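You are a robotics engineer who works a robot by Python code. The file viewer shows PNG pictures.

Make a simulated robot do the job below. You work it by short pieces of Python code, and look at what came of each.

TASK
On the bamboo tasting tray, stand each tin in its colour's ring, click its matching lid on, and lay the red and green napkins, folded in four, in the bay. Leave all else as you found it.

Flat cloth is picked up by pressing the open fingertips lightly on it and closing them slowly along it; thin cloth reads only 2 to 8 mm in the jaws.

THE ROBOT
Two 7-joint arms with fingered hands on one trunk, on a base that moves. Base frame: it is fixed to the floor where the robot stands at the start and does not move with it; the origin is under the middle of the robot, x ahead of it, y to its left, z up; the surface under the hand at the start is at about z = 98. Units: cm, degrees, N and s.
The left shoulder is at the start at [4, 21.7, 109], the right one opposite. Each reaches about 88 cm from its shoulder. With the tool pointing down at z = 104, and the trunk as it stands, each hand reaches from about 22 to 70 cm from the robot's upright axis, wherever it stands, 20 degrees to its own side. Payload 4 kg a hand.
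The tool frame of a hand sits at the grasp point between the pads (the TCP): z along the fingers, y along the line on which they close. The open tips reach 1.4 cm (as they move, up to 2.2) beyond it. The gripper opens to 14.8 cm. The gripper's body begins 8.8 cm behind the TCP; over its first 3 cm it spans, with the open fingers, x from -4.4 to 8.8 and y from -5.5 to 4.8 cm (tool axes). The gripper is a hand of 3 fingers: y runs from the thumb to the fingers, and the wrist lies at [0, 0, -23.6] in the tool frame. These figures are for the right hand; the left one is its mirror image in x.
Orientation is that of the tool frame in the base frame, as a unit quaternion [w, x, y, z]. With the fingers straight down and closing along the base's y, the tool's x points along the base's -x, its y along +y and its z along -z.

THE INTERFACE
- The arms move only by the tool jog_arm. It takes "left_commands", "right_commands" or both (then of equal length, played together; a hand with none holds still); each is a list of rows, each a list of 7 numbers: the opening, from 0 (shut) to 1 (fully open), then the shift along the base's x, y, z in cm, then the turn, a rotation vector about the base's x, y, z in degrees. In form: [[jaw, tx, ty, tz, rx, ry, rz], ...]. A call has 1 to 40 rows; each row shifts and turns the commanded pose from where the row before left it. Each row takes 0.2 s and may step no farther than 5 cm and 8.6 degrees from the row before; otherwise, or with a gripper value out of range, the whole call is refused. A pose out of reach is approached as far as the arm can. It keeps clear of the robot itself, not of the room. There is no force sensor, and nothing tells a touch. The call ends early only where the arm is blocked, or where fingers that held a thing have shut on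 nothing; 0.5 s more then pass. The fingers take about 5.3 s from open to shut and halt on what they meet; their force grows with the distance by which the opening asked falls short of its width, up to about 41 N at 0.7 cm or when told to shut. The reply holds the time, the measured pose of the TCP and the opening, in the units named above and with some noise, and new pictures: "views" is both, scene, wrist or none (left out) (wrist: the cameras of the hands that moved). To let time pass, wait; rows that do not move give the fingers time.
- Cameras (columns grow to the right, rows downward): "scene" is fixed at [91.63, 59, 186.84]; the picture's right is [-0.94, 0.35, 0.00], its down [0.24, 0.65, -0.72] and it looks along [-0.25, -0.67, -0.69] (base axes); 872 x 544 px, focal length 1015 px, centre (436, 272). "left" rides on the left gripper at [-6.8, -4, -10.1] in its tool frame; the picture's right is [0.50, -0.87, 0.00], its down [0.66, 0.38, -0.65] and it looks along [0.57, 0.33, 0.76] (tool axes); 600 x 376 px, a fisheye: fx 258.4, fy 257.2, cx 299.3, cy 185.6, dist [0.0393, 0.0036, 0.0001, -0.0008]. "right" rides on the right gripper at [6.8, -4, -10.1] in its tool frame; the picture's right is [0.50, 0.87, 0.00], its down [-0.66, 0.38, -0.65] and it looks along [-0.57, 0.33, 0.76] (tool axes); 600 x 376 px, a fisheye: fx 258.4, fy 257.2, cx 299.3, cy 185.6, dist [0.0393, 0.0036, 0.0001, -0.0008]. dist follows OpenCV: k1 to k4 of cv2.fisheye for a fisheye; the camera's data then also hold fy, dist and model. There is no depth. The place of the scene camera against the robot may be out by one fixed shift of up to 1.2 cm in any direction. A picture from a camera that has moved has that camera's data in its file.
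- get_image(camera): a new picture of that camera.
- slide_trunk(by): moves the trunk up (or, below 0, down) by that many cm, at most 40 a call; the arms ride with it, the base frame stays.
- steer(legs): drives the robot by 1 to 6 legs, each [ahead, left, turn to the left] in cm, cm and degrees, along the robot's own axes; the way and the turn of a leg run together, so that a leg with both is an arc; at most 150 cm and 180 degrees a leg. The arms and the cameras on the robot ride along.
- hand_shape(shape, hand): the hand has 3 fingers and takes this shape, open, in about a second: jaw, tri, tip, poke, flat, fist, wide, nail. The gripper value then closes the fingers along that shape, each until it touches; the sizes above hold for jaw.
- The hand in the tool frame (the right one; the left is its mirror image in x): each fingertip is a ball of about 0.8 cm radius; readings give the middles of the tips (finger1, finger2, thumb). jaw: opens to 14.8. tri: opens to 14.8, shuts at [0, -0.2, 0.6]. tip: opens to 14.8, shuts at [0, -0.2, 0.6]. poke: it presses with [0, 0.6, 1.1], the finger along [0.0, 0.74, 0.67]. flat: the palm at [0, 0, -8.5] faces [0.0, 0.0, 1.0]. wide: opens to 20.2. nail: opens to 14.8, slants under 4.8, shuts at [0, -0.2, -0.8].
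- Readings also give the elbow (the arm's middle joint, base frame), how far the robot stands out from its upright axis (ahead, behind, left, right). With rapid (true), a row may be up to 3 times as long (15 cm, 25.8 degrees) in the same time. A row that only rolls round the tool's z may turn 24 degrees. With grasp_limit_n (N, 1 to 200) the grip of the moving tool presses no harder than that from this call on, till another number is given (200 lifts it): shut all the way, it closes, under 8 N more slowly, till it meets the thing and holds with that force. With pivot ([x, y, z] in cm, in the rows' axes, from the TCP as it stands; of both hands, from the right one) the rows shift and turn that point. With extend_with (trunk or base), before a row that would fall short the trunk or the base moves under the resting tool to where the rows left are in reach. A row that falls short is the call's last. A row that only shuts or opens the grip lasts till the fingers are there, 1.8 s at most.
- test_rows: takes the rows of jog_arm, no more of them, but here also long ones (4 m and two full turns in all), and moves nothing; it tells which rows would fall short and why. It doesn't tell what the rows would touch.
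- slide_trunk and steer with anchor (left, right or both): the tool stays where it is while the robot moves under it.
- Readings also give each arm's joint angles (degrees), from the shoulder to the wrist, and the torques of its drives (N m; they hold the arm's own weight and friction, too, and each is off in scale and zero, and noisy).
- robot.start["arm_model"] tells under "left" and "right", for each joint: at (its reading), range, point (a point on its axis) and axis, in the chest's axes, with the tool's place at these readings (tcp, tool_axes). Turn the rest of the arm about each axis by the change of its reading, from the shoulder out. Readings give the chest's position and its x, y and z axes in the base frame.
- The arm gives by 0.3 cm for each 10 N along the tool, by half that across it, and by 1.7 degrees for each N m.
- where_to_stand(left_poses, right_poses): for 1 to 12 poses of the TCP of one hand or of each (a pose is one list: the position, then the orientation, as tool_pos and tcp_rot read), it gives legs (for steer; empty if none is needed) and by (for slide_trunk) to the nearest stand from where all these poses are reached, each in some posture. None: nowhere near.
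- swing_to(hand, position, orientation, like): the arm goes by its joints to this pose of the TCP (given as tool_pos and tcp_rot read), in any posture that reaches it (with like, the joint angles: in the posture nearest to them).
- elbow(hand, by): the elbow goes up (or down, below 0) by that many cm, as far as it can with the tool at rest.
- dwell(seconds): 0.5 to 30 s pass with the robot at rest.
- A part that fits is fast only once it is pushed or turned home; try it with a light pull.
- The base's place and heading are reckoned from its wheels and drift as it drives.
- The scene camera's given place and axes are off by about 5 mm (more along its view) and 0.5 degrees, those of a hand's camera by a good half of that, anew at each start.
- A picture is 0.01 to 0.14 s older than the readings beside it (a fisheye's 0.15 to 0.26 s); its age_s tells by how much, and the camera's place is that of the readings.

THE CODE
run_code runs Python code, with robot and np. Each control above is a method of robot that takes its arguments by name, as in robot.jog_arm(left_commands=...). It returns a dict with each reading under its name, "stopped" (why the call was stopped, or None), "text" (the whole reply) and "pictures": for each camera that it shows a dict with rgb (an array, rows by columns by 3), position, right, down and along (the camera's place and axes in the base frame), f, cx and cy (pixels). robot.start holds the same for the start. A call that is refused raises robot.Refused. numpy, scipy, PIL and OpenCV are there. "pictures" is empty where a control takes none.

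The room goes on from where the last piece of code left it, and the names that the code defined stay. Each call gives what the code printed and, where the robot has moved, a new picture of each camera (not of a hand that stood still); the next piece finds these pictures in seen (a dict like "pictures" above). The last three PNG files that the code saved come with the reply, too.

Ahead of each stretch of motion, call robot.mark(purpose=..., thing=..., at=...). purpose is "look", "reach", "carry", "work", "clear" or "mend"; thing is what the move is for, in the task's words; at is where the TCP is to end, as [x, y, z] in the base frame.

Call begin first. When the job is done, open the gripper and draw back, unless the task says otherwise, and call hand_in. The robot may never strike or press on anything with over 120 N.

Request:
begin()

```text
The code runs in /workdir/runs/start0.
time: 0.0
left_tool_pos: [45.16, 3.16, 120.9]
left_tcp_rot: [-0.001, 0.0, 1.0, 0.001]
left_width: 14.8
left_shape: jaw
left_fingertips: [[-7.14, 4.13, 0.67], [7.12, 4.07, 0.62], [0.03, -8.17, 0.63]]
left_joint angles: [137.0, 9.4, -101.2, 67.0, -95.4, 133.5, -80.3]
left_joint torques: [15.6, 3.31, 3.16, -4.01, -0.09, -0.07, 0.0]
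left_elbow: [29.3, 24.7, 135.3]
right_tool_pos: [41.31, -30.8, 117.35]
right_tcp_rot: [0.0, 0.0, 1.0, 0.001]
right_width: 14.8
right_shape: jaw
right_fingertips: [[7.08, 4.08, 0.63], [-7.03, 4.15, 0.6], [0.01, -8.2, 0.56]]
right_joint angles: [-32.3, 133.9, 63.2, 91.1, -103.0, 136.1, 80.3]
right_joint torques: [10.87, 8.56, 4.88, -3.53, 0.12, 0.07, -0.06]
right_elbow: [19.7, -46.1, 131.3]
trunk travel left (down, up): [-25.9, 24.6]
robot x, y, heading: [-0.15, -0.09, -0.1]
stands out: [55.0, 28.0, 32.0, 54.0]
chest position: [0.43, -0.14, 108.87]
chest axes: [[1.0, 0.0, -0.0039], [0.0, 1.0, 0.0013], [0.0039, -0.0013, 1.0]]
at 0 s; pictures: scene, right, left
```

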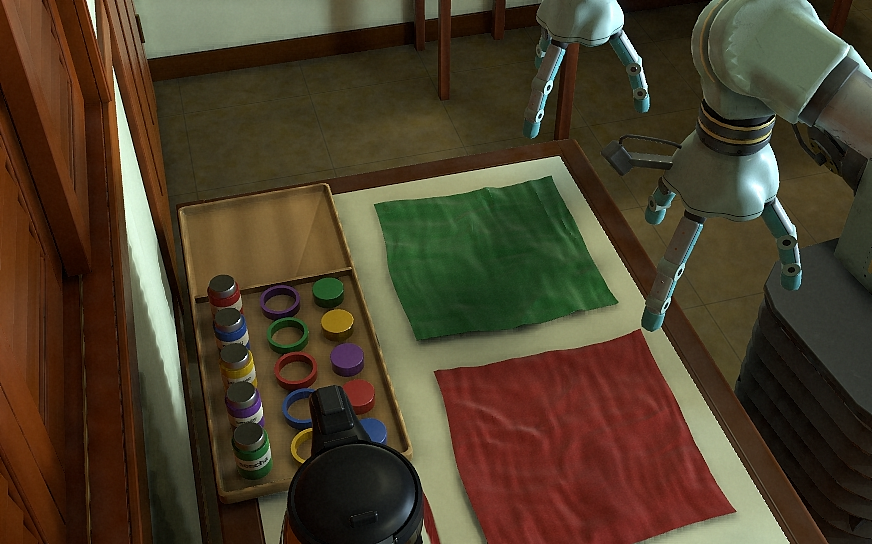

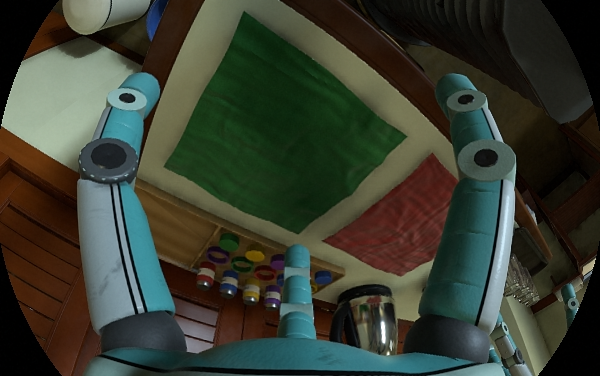

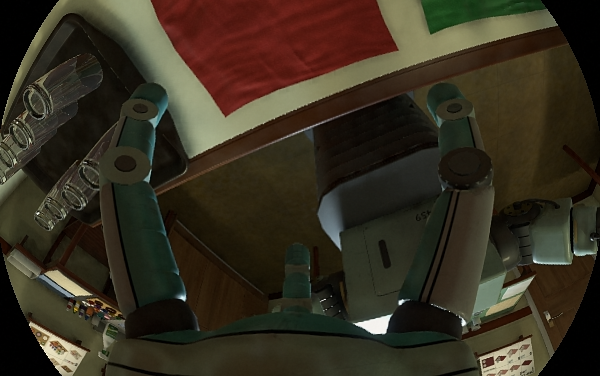

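```python
import numpy as np, cv2, os
from PIL import Image
s=robot.start
print({k:(v if k not in('pictures','text','arm_model') else '..') for k,v in s.items()})
print(s['arm_model'])
for c,p in s['pictures'].items():
    print(c,{k:v for k,v in p.items() if k!='rgb'})
im=s['pictures']['scene']['rgb']
Image.fromarray(im).save('scene0.png')
Image.fromarray(im[170:520,160:440]).resize((1120,1400),Image.LANCZOS).save('a.png')
print(os.getcwd(),os.listdir('.'))
```

```text
{'stopped': None, 'text': '..', 'time': 0.0, 'left_tool_pos': [45.16, 3.16, 120.9], 'left_tcp_rot': [-0.001, 0.0, 1.0, 0.001], 'left_width': 14.8, 'left_shape': 'jaw', 'left_fingertips': [[-7.14, 4.13, 0.67], [7.12, 4.07, 0.62], [0.03, -8.17, 0.63]], 'left_joint angles': [137.0, 9.4, -101.2, 67.0, -95.4, 133.5, -80.3], 'left_joint torques': [15.6, 3.31, 3.16, -4.01, -0.09, -0.07, 0.0], 'left_elbow': [29.3, 24.7, 135.3], 'right_tool_pos': [41.31, -30.8, 117.35], 'right_tcp_rot': [0.0, 0.0, 1.0, 0.001], 'right_width': 14.8, 'right_shape': 'jaw', 'right_fingertips': [[7.08, 4.08, 0.63], [-7.03, 4.15, 0.6], [0.01, -8.2, 0.56]], 'right_joint angles': [-32.3, 133.9, 63.2, 91.1, -103.0, 136.1, 80.3], 'right_joint torques': [10.87, 8.56, 4.88, -3.53, 0.12, 0.07, -0.06], 'right_elbow': [19.7, -46.1, 131.3], 'trunk travel left (down, up)': [-25.9, 24.6], 'robot x, y, heading': [-0.15, -0.09, -0.1], 'stands out': [55.0, 28.0, 32.0, 54.0], 'chest position': [0.43, -0.14, 108.87], 'chest axes': [[1.0, 0.0, -0.0039], [0.0, 1.0, 0.0013], [0.0039, -0.0013, 1.0]], 'pictures': '..', 'arm_model': '..'}
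{'left': {'at': [137.02, 9.4, -101.21, 67.0, -95.4, 133.52, -80.27], 'range': [[-66.0, 170.0], [-23.0, 147.0], [-147.0, 147.0], [2.0, 144.0], [-164.0, 164.0], [-164.0, 164.0], [-172.0, 172.0]], 'point': [[3.57, 14.78, 0.08], [3.57, 21.8, 0.07], [10.91, 23.6, 8.0], [28.79, 24.89, 26.48], [34.73, 19.13, 30.91], [44.04, 3.51, 36.02], [44.08, 3.51, 30.52]], 'axis': [[0.0, -1.0, 0.0013], [-0.7343, 0.0009, 0.6789], [-0.6697, -0.1643, -0.7242], [0.6987, 0.1908, -0.6895], [-0.4931, 0.8267, -0.2709], [0.1433, 0.8542, 0.4997], [-0.0068, 0.0017, 1.0]], 'slides': [False, False, False, False, False, False, False], 'tcp': [44.2, 3.48, 12.46], 'tool_axes': [[-1.0, 0.0004, -0.0068], [0.0004, 1.0, -0.0017], [0.0068, -0.0017, -1.0]]}, 'right': {'at': [-32.26, 133.92, 63.25, 91.06, -102.98, 136.07, 80.27], 'range': [[-66.0, 170.0], [-23.0, 147.0], [-147.0, 147.0], [2.0, 144.0], [-164.0, 164.0], [-164.0, 164.0], [-172.0, 172.0]], 'point': [[3.57, -14.5, 0.12], [3.57, -21.51, 0.12], [7.6, -29.4, 6.58], [19.18, -45.93, 22.56], [26.69, -42.43, 26.96], [40.21, -30.47, 32.53], [40.25, -30.48, 27.03]], 'axis': [[0.0, -1.0, 0.0013], [-0.8477, 0.0007, 0.5304], [0.3679, -0.7195, 0.589], [-0.585, 0.3132, 0.7481], [0.7158, 0.6331, 0.2947], [0.15, 0.8531, -0.4998], [0.0075, -0.0008, -1.0]], 'slides': [False, False, False, False, False, False, False], 'tcp': [40.39, -30.49, 8.96], 'tool_axes': [[-1.0, -0.0002, -0.0075], [-0.0002, 1.0, -0.0008], [0.0075, -0.0008, -1.0]]}}
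scene {'position': array([ 91.63,  59.  , 186.84]), 'right': array([-0.937 ,  0.3492,  0.    ]), 'down': array([ 0.2425,  0.6505, -0.7197]), 'along': array([-0.2514, -0.6744, -0.6942]), 'f': 1015.1, 'cx': 436.0, 'cy': 272.0, 'age_s': 0.023}
right {'position': array([ 34.5 , -34.81, 127.47]), 'right': array([-0.4988,  0.8668,  0.0012]), 'down': array([0.6551, 0.3761, 0.6553]), 'along': array([ 0.5676,  0.3276, -0.7554]), 'f': 258.4, 'cx': 299.3, 'cy': 185.6, 'fy': 257.2, 'dist': array([ 0.0393,  0.0036,  0.0001, -0.0008]), 'model': 'fisheye', 'age_s': 0.214}
left {'position': array([ 52.03,  -0.86, 130.99]), 'right': array([-0.5016, -0.8651, -0.0014]), 'down': array([-0.655 ,  0.3788,  0.6539]), 'along': array([-0.5651,  0.3289, -0.7566]), 'f': 258.4, 'cx': 299.3, 'cy': 185.6, 'fy': 257.2, 'dist': array([ 0.0393,  0.0036,  0.0001, -0.0008]), 'model': 'fisheye', 'age_s': 0.193}
/workdir/runs/start0 ['now.json', '.link', '.new', 'a.png', '.mark', '.shown', 'scene0.png', 'printed.txt', 'pics']
at 0 s; pictures: scene0.png, a.png
```

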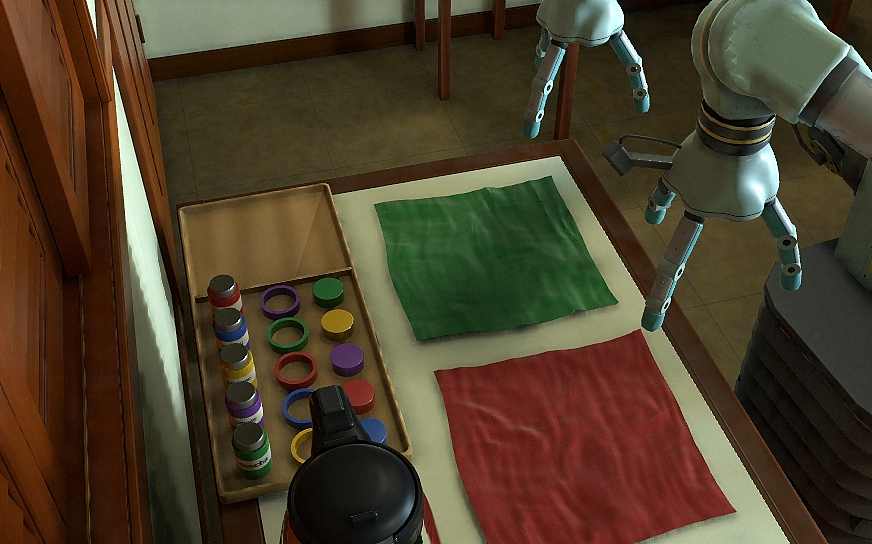

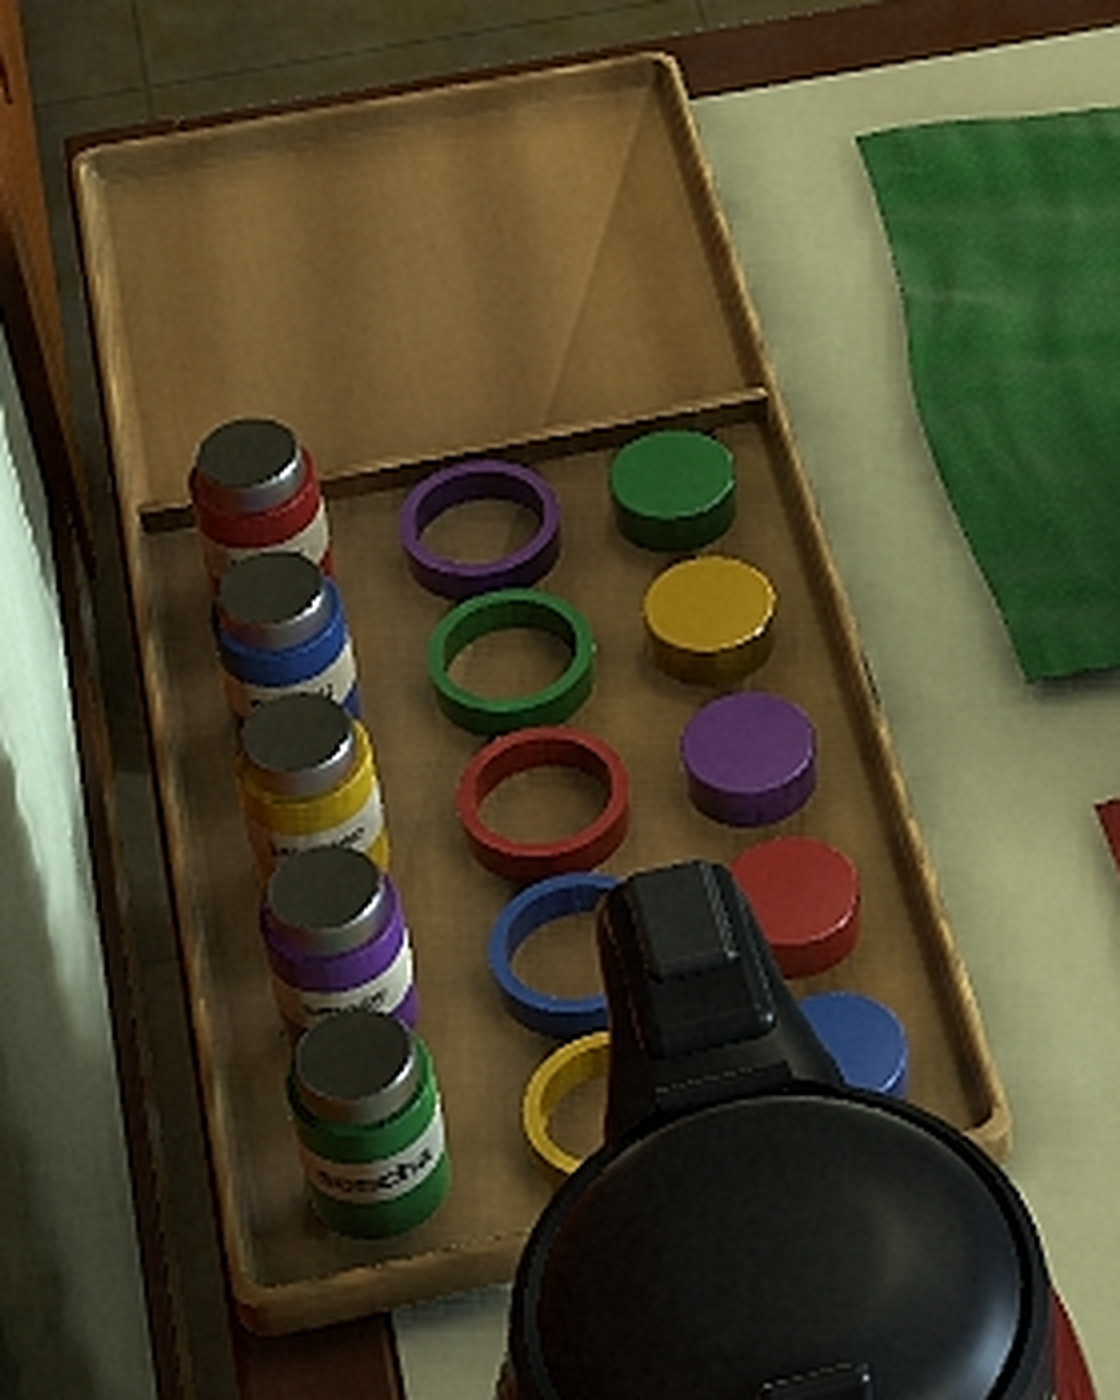

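```python
from scipy.spatial.transform import Rotation as Rot
from scipy.optimize import least_squares
from PIL import ImageDraw
np.set_printoptions(precision=2,suppress=True,linewidth=160)
def camR(p): return np.array([p['right'],p['down'],p['along']],float)
def proj(p,X):
    X=np.asarray(X,float); sh=X.shape[:-1]
    c=(X.reshape(-1,3)-p['position'])@camR(p).T
    if p.get('model')=='fisheye':
        r=np.hypot(c[:,0],c[:,1]); th=np.arctan2(r,c[:,2]); k=p['dist']
        td=th*(1+k[0]*th**2+k[1]*th**4+k[2]*th**6+k[3]*th**8)
        sc=td/np.maximum(r,1e-9)
        uv=np.stack([p['f']*c[:,0]*sc+p['cx'],p['fy']*c[:,1]*sc+p['cy']],-1)
    else:
        uv=np.stack([p['f']*c[:,0]/c[:,2]+p['cx'],p['f']*c[:,1]/c[:,2]+p['cy']],-1)
    return uv.reshape(sh+(2,))
def ray(p,uv):
    u,v=uv
    if p.get('model')=='fisheye':
        x=(u-p['cx'])/p['f']; y=(v-p['cy'])/p['fy']; td=np.hypot(x,y); th=td;k=p['dist']
        for _ in range(20): th=td/(1+k[0]*th**2+k[1]*th**4+k[2]*th**6+k[3]*th**8)
        d=np.array([x/td*np.sin(th),y/td*np.sin(th),np.cos(th)])
    else: d=np.array([(u-p['cx'])/p['f'],(v-p['cy'])/p['f'],1])
    d=d@camR(p); return d/np.linalg.norm(d)
def onz(p,uv,z):
    d=ray(p,uv); return p['position']+d*(z-p['position'][2])/d[2]
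def tri(obs):
    A=np.zeros((3,3));b=np.zeros(3)
    for p,uv in obs:
        d=ray(p,uv);M=np.eye(3)-np.outer(d,d);A+=M;b+=M@p['position']
    X=np.linalg.solve(A,b)
    return X,[np.linalg.norm(np.cross(X-p['position'],ray(p,uv))) for p,uv in obs]
def ortho(p,z,xr,yr,ppc=10,grid=5,gain=1):
    # top-down: up = +x, left = +y
    xs=np.arange(xr[1],xr[0],-1/ppc); ys=np.arange(yr[1],yr[0],-1/ppc)
    Y,X=np.meshgrid(ys,xs); P=np.stack([X,Y,np.full_like(X,z)],-1)
    uv=proj(p,P).astype(np.float32)
    o=cv2.remap(p['rgb'],uv[...,0],uv[...,1],cv2.INTER_CUBIC)
    o=np.clip(255*(o/255.)**(1/gain),0,255).astype(np.uint8)
    I=Image.fromarray(o);D=ImageDraw.Draw(I,'RGBA')
    if grid:
        for x in np.arange(np.ceil(xr[0]/grid)*grid,xr[1],grid):
            D.line([(0,(xr[1]-x)*ppc),(I.width,(xr[1]-x)*ppc)],fill=(255,255,255,70));D.text((2,(xr[1]-x)*ppc),'%g'%x,fill=(0,255,255))
        for y in np.arange(np.ceil(yr[0]/grid)*grid,yr[1],grid):
            D.line([((yr[1]-y)*ppc,0),((yr[1]-y)*ppc,I.height)],fill=(255,255,255,70));D.text(((yr[1]-y)*ppc+2,2),'%g'%y,fill=(0,255,255))
    return I
def crop(p,box,k=4,gain=1):
    im=p['rgb'] if isinstance(p,dict) else p
    o=im[box[1]:box[3],box[0]:box[2]]
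    o=np.clip(255*(o/255.)**(1/gain),0,255).astype(np.uint8)
    return Image.fromarray(o).resize((o.shape[1]*k,o.shape[0]*k),Image.BICUBIC)
P0=s['pictures']
ortho(P0['scene'],98,(25,100),(-60,40),12,gain=1.3).save('a.png')
ortho(P0['right'],98,(25,100),(-60,40),12,gain=1.3).save('b.png')
ortho(P0['left'],98,(15,90),(-40,60),12,gain=1.5).save('c.png')
```

```text
at 0 s; pictures: a.png, b.png, c.png
```

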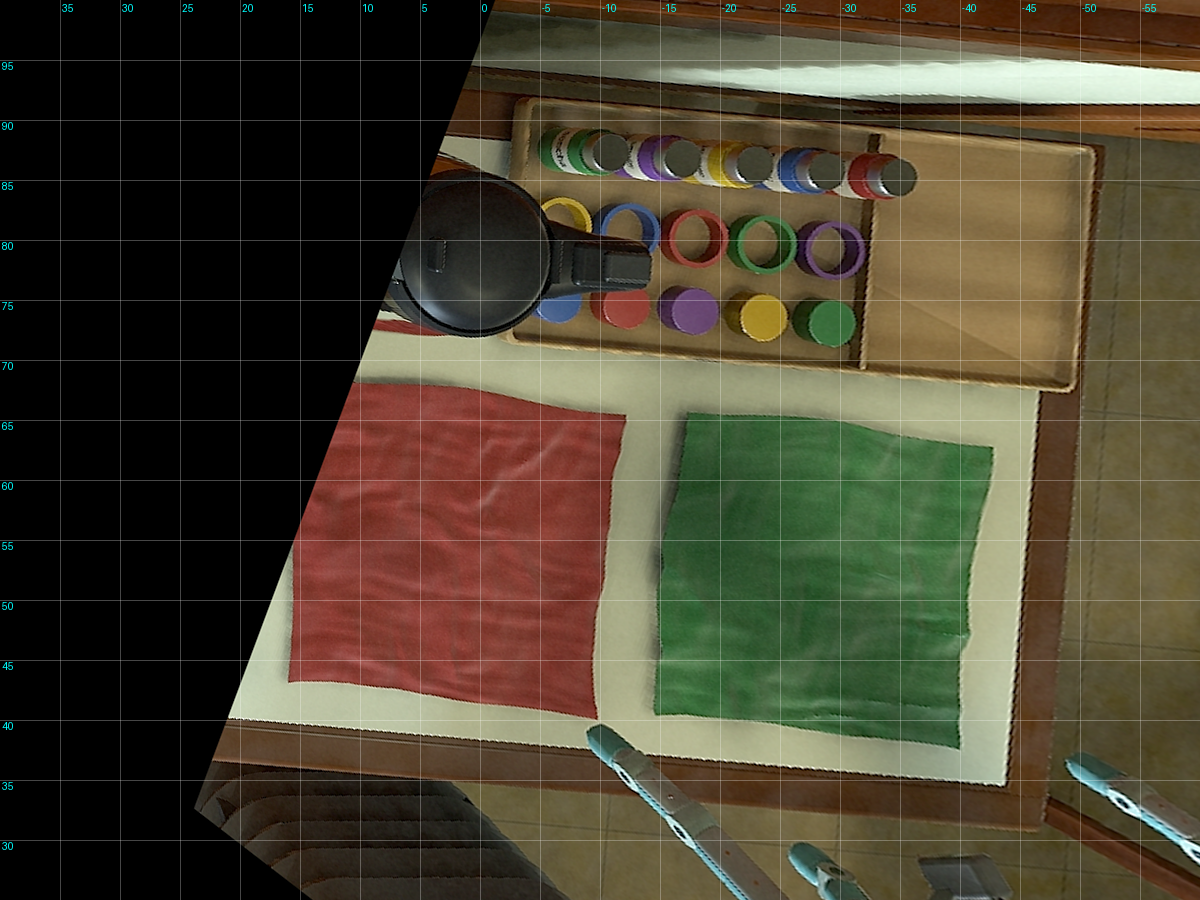

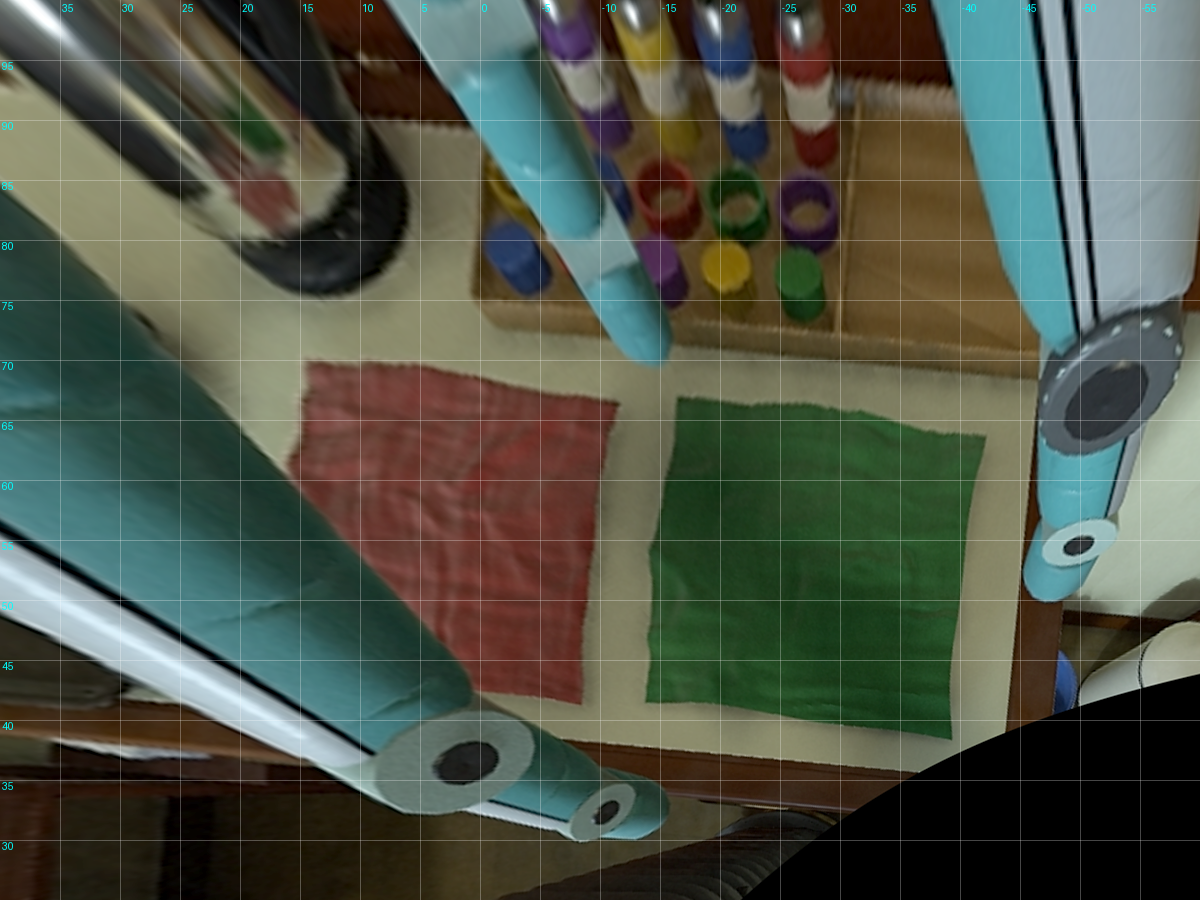

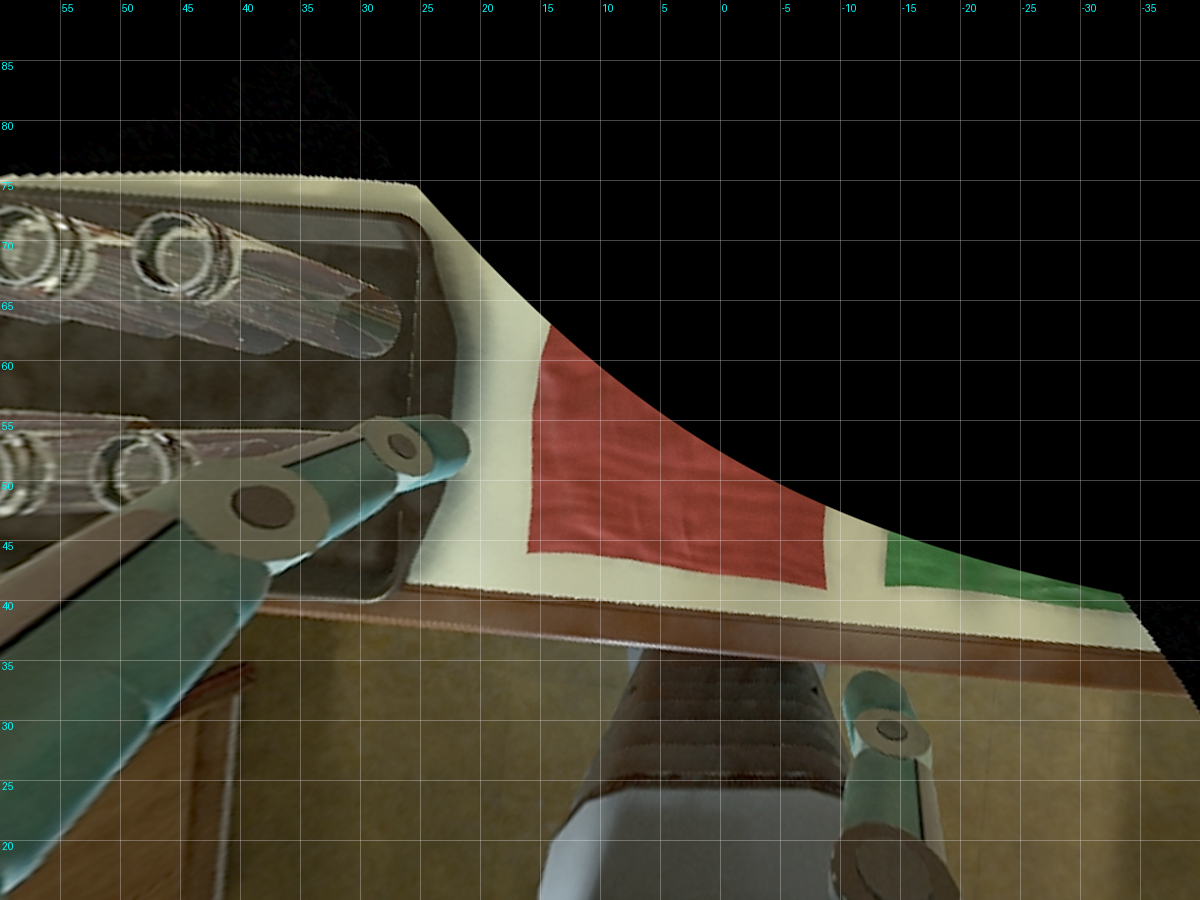

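```python
crop(P0['left'],(200,40,520,360),4,1.8).save('a.png')
crop(P0['scene'],(620,200,872,544),4,1.8).save('b.png')
crop(P0['right'],(0,0,600,376),2,1.6).save('c.png')
qd=[0,0,1,0]
for pts in ([[87,-7,103],[85,-29,103],[73,-6,100],[72,-29,100]],[[80,-7,105],[79,-29,105]],[[73,-6,100],[72,-29,100]]):
    for h in ('right','left'):
        r=robot.where_to_stand(**{h+'_poses':[p+qd for p in pts]})
        print(h,r['text'])
```

```text
right legs: [[7.5, 0.0, 0.0], [0.0, 0.0, 60.0]]
by: 10.0
left legs: [[7.5, 0.0, 0.0], [0.0, 0.0, -90.0]]
by: 20.0
right legs: [[7.5, 0.0, 0.0], [0.0, 0.0, 60.0]]
by: 20.0
left legs: [[7.5, 0.0, 0.0], [0.0, 0.0, -90.0]]
by: 20.0
right legs: [[7.5, 0.0, 0.0], [0.0, 0.0, 30.0]]
by: 10.0
left legs: [[7.5, 0.0, 0.0], [0.0, 0.0, -90.0]]
by: 0.0
at 0 s; pictures: scene, a.png, b.png, c.png
```

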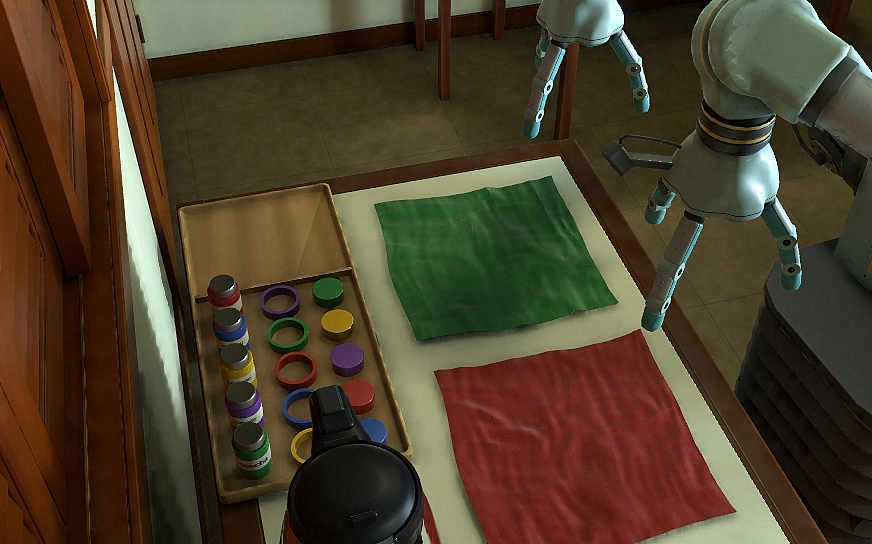

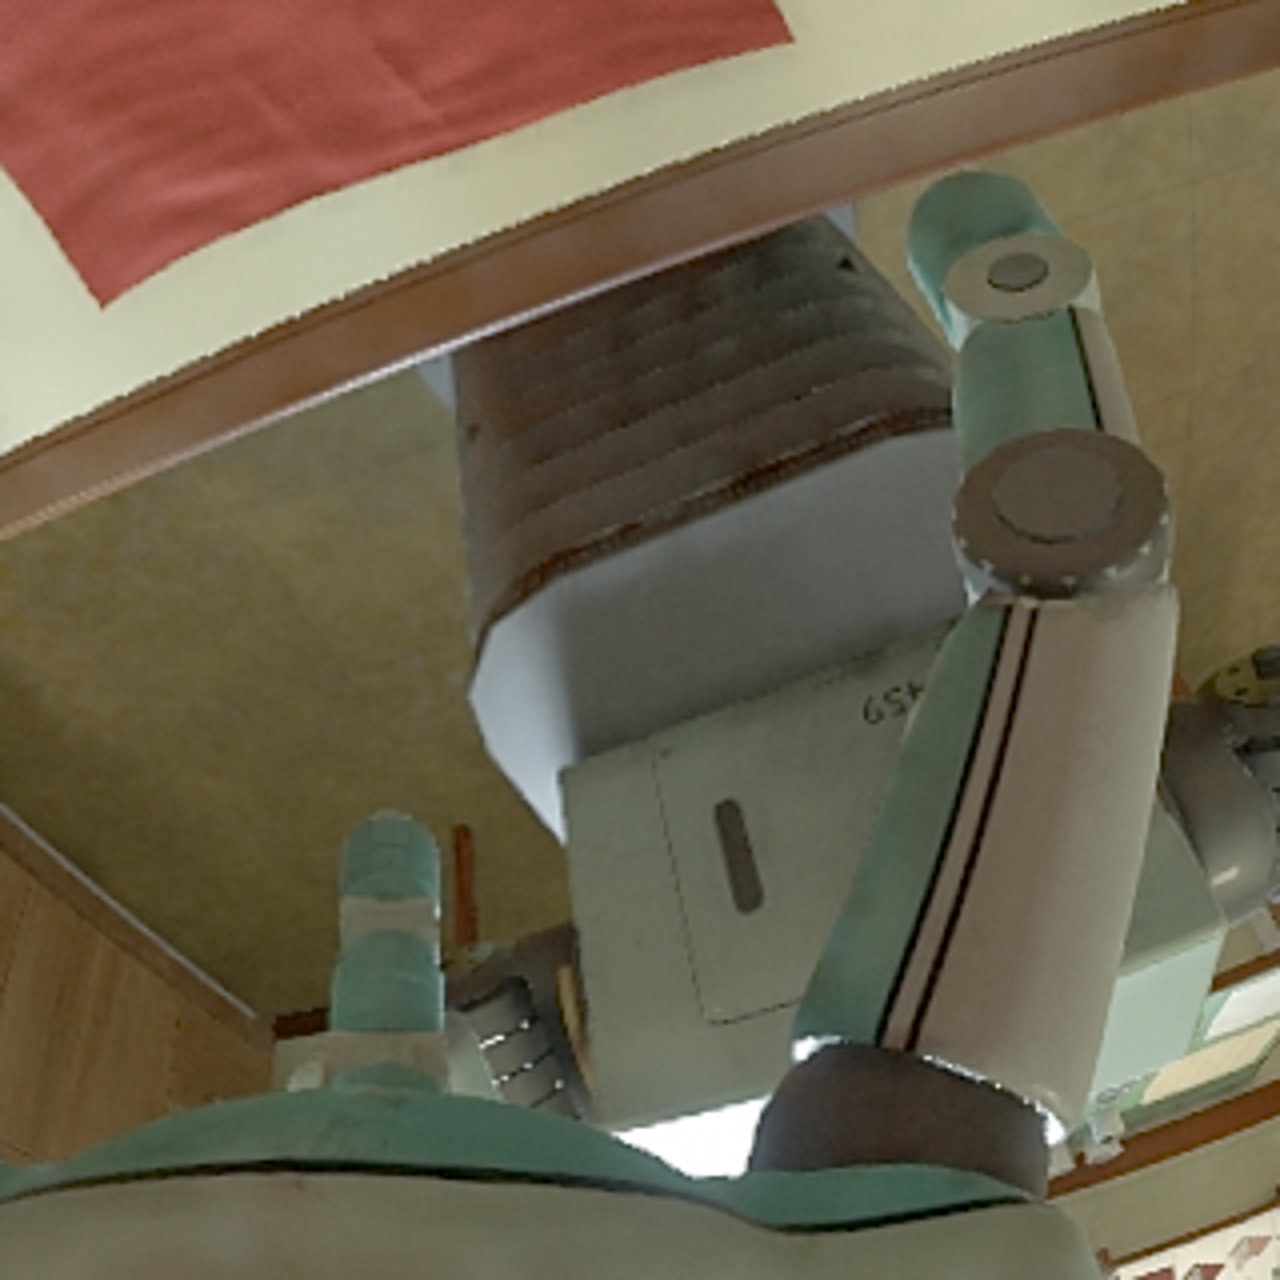

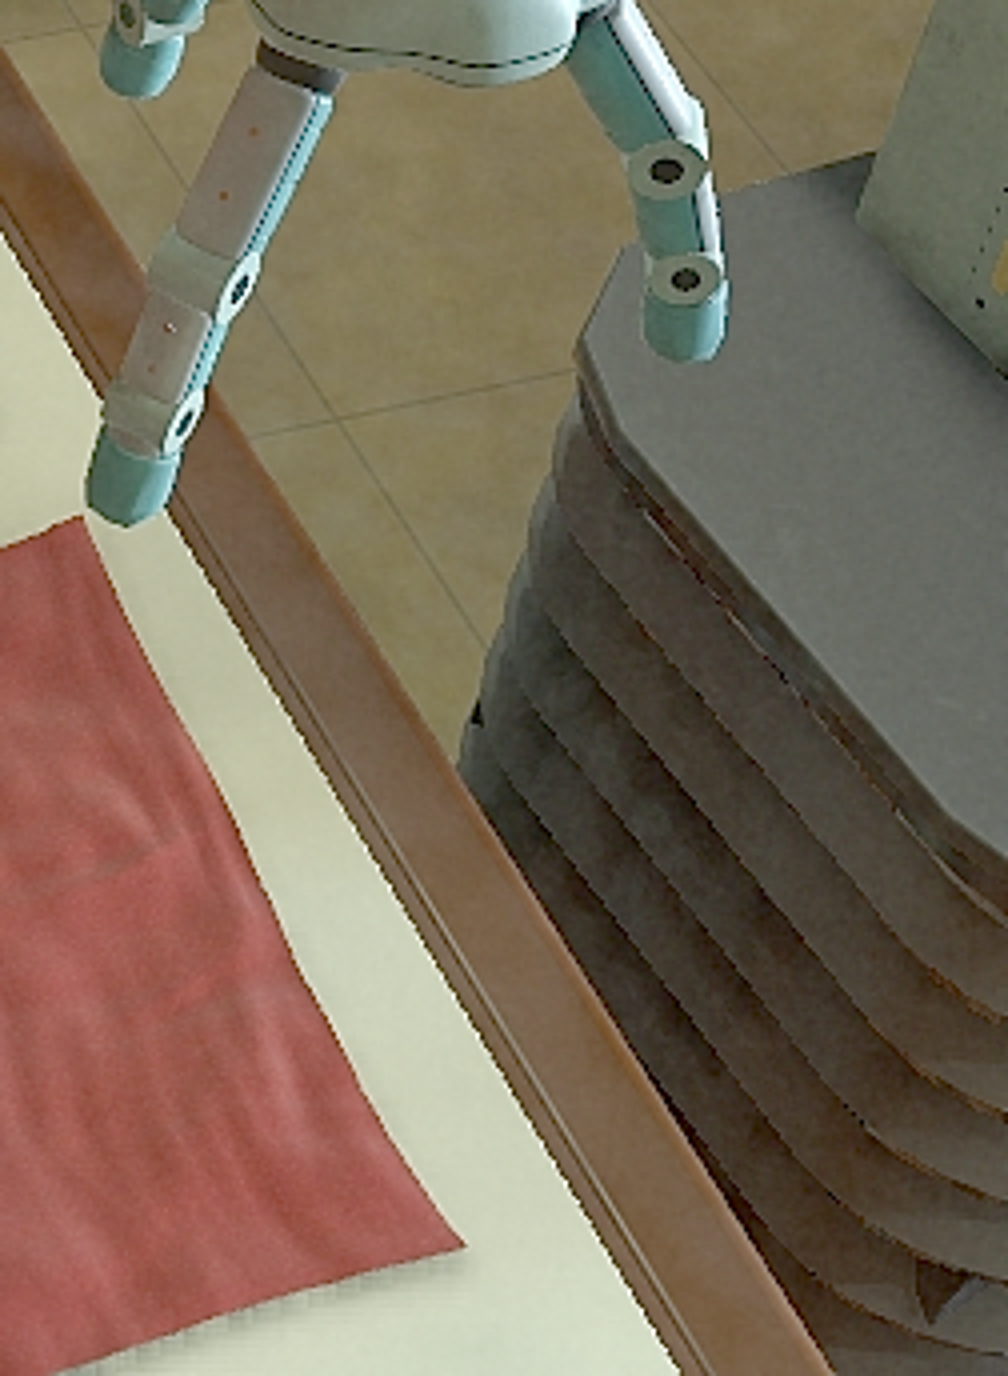

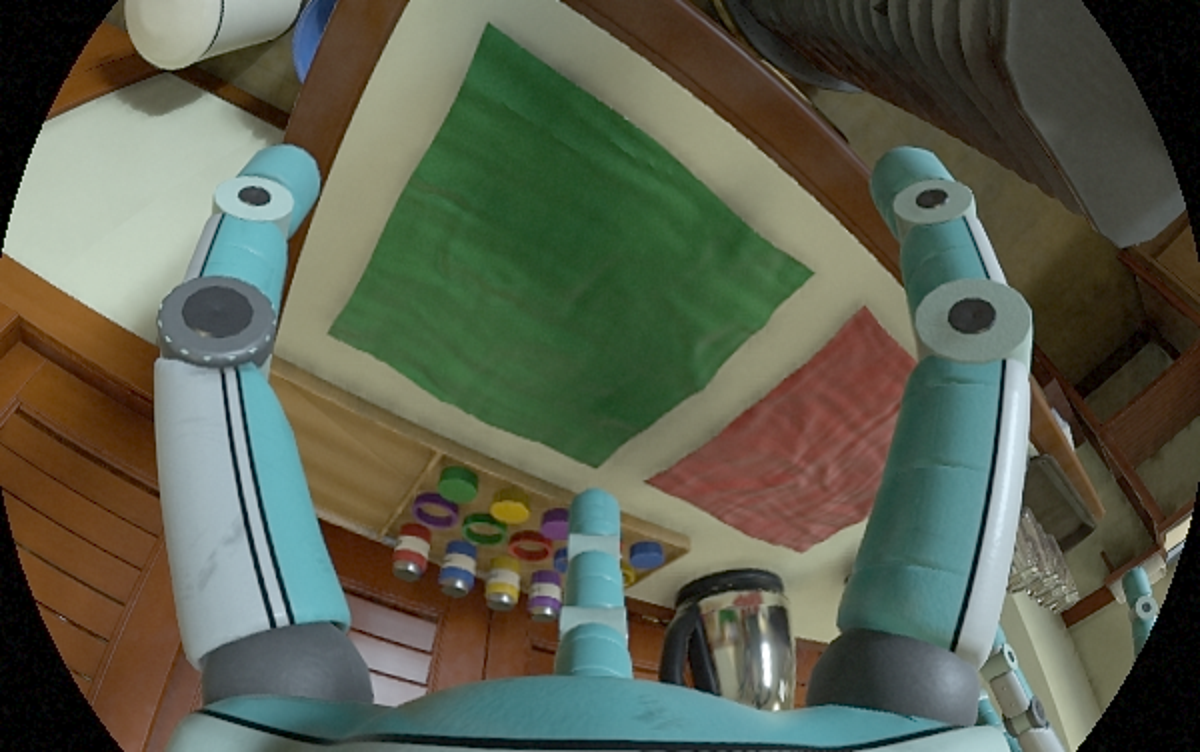

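```python
S,Rr,Lf=P0['scene'],P0['right'],P0['left']
print('ped RF',tri([(S,(773.8,306)),(Lf,(422.5,149.5))]))
print('ped LF',tri([(S,(857.5,406)),(Lf,(340,183.8))]))
# napkin corners
for n,o in {'g near right':[(S,(551.5,176.5)),(Rr,(244.5,11.5))],'g far right':[(S,(374,204)),(Rr,(164,166))],'g far left':[(S,(417,341)),(Rr,(298.5,234))],
 'g near left':[(S,(619,305)),(Rr,(408,136.5)),(Lf,(430.5,34.5))],'r near right':[(S,(640.5,329)),(Rr,(433,153)),(Lf,(398.5,50.3))],'r near left':[(S,(736.5,511.5)),(Lf,(226,117))],'r far right':[(S,(434,371)),(Rr,(322.5,241))]}.items():
    print(n,tri(o))
for pts in ([[95,-7,103]],[[100,-7,103]],[[87,-7,103]],[[85,-29,103]],[[78,-41,100]],[[70,-20,100]]):
    r=robot.where_to_stand(right_poses=[p+qd for p in pts]); print(pts,r['text'].replace('\n',' '))
```

```text
ped RF (array([22.73, -7.85, 96.99]), [np.float64(0.42633513315688193), np.float64(0.4263351331568776)])
ped LF (array([21.84,  7.94, 95.69]), [np.float64(0.3904510213423474), np.float64(0.39045102134233706)])
g near right (array([ 38.2 , -38.94,  98.78]), [np.float64(0.15444565667280455), np.float64(0.15444565667281943)])
g far right (array([ 62.9 , -41.89,  98.65]), [np.float64(0.026036880633333974), np.float64(0.026036880633337908)])
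g far left (array([ 65.95, -16.67,  98.71]), [np.float64(0.16771780419341273), np.float64(0.16771780419339996)])
g near left (array([ 41.16, -13.69,  98.43]), [np.float64(0.3081941405983371), np.float64(0.27421175910495516), np.float64(0.12679804458072547)])
r near right (array([40.97, -8.78, 98.94]), [np.float64(0.32508682902883973), np.float64(0.2048535102301339), np.float64(0.20705987991614153)])
r near left (array([43.55, 16.09, 98.12]), [np.float64(0.3166099072356573), np.float64(0.31660990723566707)])
r far right (array([ 65.67, -11.71,  98.65]), [np.float64(0.166619304897817), np.float64(0.16661930489782018)])
[[95, -7, 103]] legs: None by: None
[[100, -7, 103]] legs: None by: None
[[87, -7, 103]] legs: [[7.5, 0.0, 0.0], [0.0, 0.0, 60.0]] by: 10.0
[[85, -29, 103]] legs: [[7.5, 0.0, 0.0], [0.0, 0.0, 60.0]] by: 10.0
[[78, -41, 100]] legs: [[7.5, -60.0, 0.0], [0.0, 0.0, 90.0]] by: 10.0
[[70, -20, 100]] legs: [[7.5, 0.0, 0.0], [0.0, 0.0, 30.0]] by: 0.0
at 0 s; pictures: scene
```

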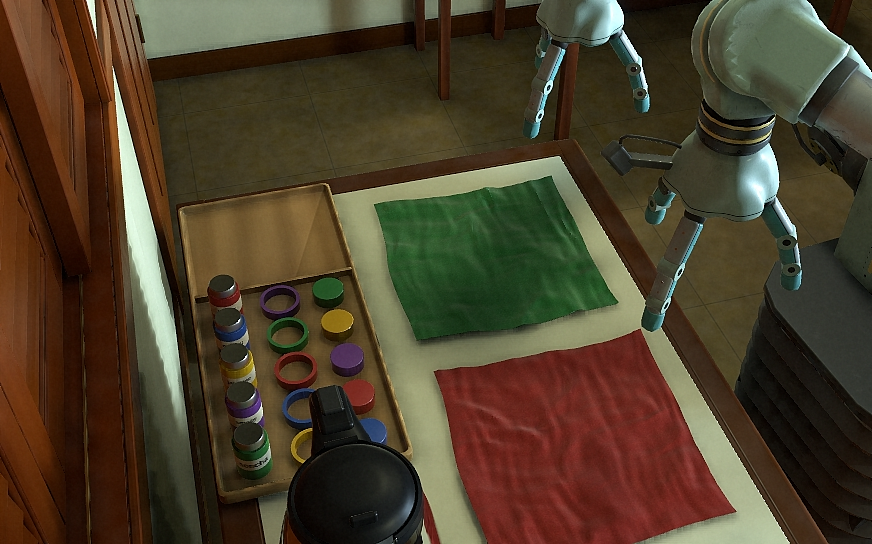

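```python
AM=s['arm_model']
def fk(h,q,full=False):
    m=AM[h]; T=np.eye(4); pts=[]
    for i in range(7):
        a=np.array(m['axis'][i]);a/=np.linalg.norm(a);p=np.array(m['point'][i])
        pts.append(T[:3,:3]@p+T[:3,3])
        R=Rot.from_rotvec(a*np.radians(q[i]-m['at'][i])).as_matrix()
        E=np.eye(4);E[:3,:3]=R;E[:3,3]=p-R@p;T=T@E
    pos=T[:3,:3]@np.array(m['tcp'])+T[:3,3]; R=T[:3,:3]@np.array(m['tool_axes']).T
    return (pos,R,np.array(pts)) if full else (pos,R)
def Rz(a): return Rot.from_euler('z',a,degrees=True).as_matrix()
RD=np.diag([-1.,1,-1])
def Rtool(yaw,tilt=0,tdir=0):
    # tool down, yawed; fingers leaned by tilt toward direction tdir
    ax=np.array([np.sin(np.radians(tdir)),-np.cos(np.radians(tdir)),0])
    return Rot.from_rotvec(ax*np.radians(tilt)).as_matrix()@Rz(yaw)@RD
def ik(h,pos,R,stand,q0,w=0.002):
    bx,by,bh,cz=stand; B=Rz(bh); c=np.array([bx,by,cz])+B@np.array([0.5,0,0])
    p=B.T@(np.array(pos)-c); Rc=B.T@R
    rg=np.array(AM[h]['range']); q0=np.clip(q0,rg[:,0]+2.1,rg[:,1]-2.1)
    def f(q):
        a,b=fk(h,q); return np.r_[a-p,20*Rot.from_matrix(b@Rc.T).as_rotvec(),w*(q-q0)]
    r=least_squares(f,q0,bounds=(rg[:,0]+2,rg[:,1]-2))
    return r.x,np.linalg.norm(r.fun[:6])
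for h in ('right','left'):
    a,b,pts=fk(h,AM[h]['at'],True);print(h,np.linalg.norm(pts[3]-pts[1]),np.linalg.norm(pts[5]-pts[3]))
    print(max(np.linalg.norm(fk(h,[0,0,0,e,0,0,0],True)[2][5]-pts[1]) for e in range(2,30,2)))
# ellipse centres from the scene crop (crop origin 160,170, x4)
def sc(u,v): return (160+u/4-0.375,170+v/4-0.375)
def rc(u,v): return (u/2-0.25,v/2-0.25)
for n,a,b in [('lid g',(672,473),(458,488)),('lid y',(709,603),(511,509)),('lid p',(749,741),(558,526)),('ring p',(480,517),(437,513)),('ring g',(511,648),(485,531)),('ring r',(543,792),(531,548)),
 ('tin r',(249,454),(408,572)),('tin b',(270,590),(456,589)),('tin y',(298,733),(502,603)),('tin p',(323,888),(543,614))]:
    print(n,tri([(S,sc(*a)),(Rr,rc(*b))]))
crop(Rr,(180,215,360,320),7,1.4).save('a.png')
```

```text
right 36.654632722208525 27.940533280522764
64.592455762237
left 36.648118642025814 27.940624545632478
64.58586720504286
lid g (array([ 73.52, -27.11, 100.25]), [np.float64(0.004782845449052755), np.float64(0.00478284544905673)])
lid y (array([ 74.01, -21.59, 100.23]), [np.float64(0.03756910592309934), np.float64(0.03756910592310278)])
lid p (array([ 74.49, -16.29, 100.06]), [np.float64(0.14169823906177534), np.float64(0.14169823906178036)])
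ring p (array([ 79.36, -27.55,  99.97]), [np.float64(0.03741913895593954), np.float64(0.03741913895590713)])
ring g (array([ 79.84, -22.16,  99.9 ]), [np.float64(0.01790658699435691), np.float64(0.017906586994341354)])
ring r (array([ 80.41, -16.62,  99.85]), [np.float64(0.10178956272438368), np.float64(0.10178956272440662)])
tin r (array([ 85.61, -28.14, 104.24]), [np.float64(0.02549258156235739), np.float64(0.02549258156232679)])
tin b (array([ 86.2 , -22.6 , 104.25]), [np.float64(0.013617643887407802), np.float64(0.013617643887418202)])
tin y (array([ 86.62, -17.1 , 104.24]), [np.float64(0.032321654028153464), np.float64(0.03232165402815191)])
tin p (array([ 87.19, -11.78, 104.06]), [np.float64(0.09887555358014445), np.float64(0.09887555358013962)])
at 0 s; pictures: a.png
```

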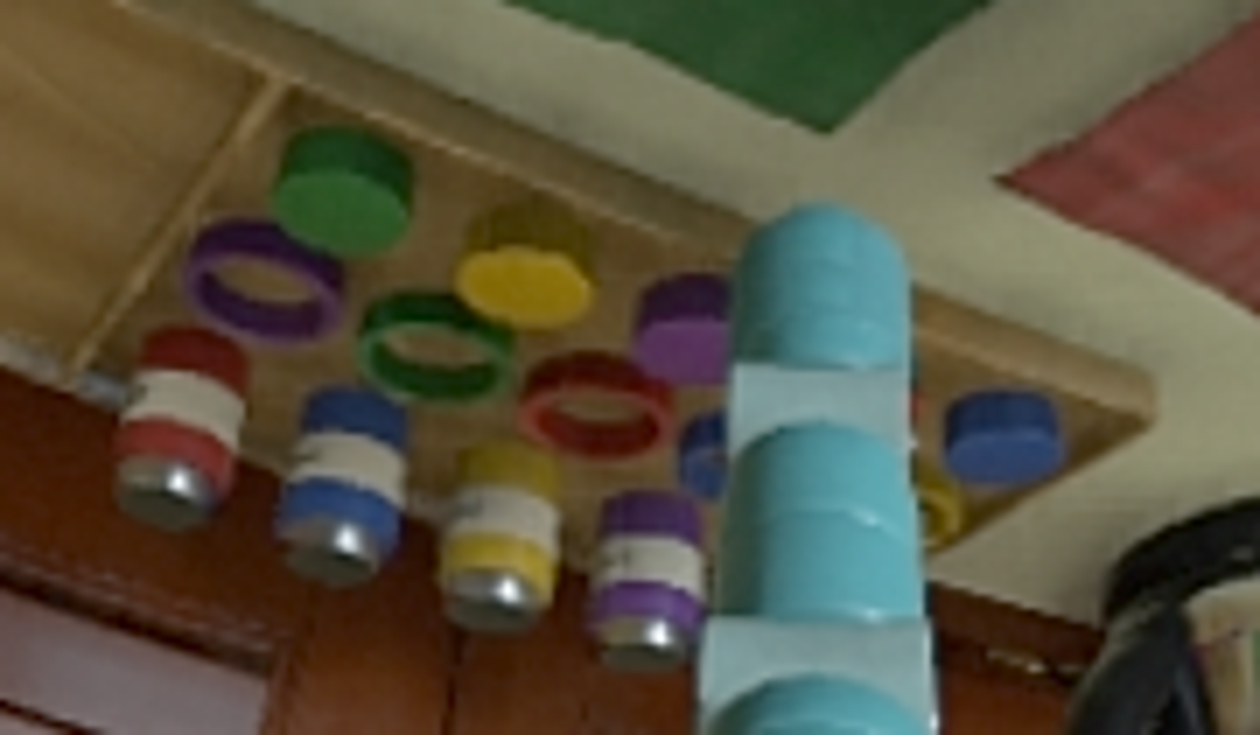

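```python
crop(S,(0,0,300,544),3,1.6).save('a.png')
crop(Rr,(0,100,300,376),4,1.6).save('b.png')
crop(Rr,(300,240,450,376),7,1.8).save('c.png')
```

```text
at 0 s; pictures: a.png, b.png, c.png
```

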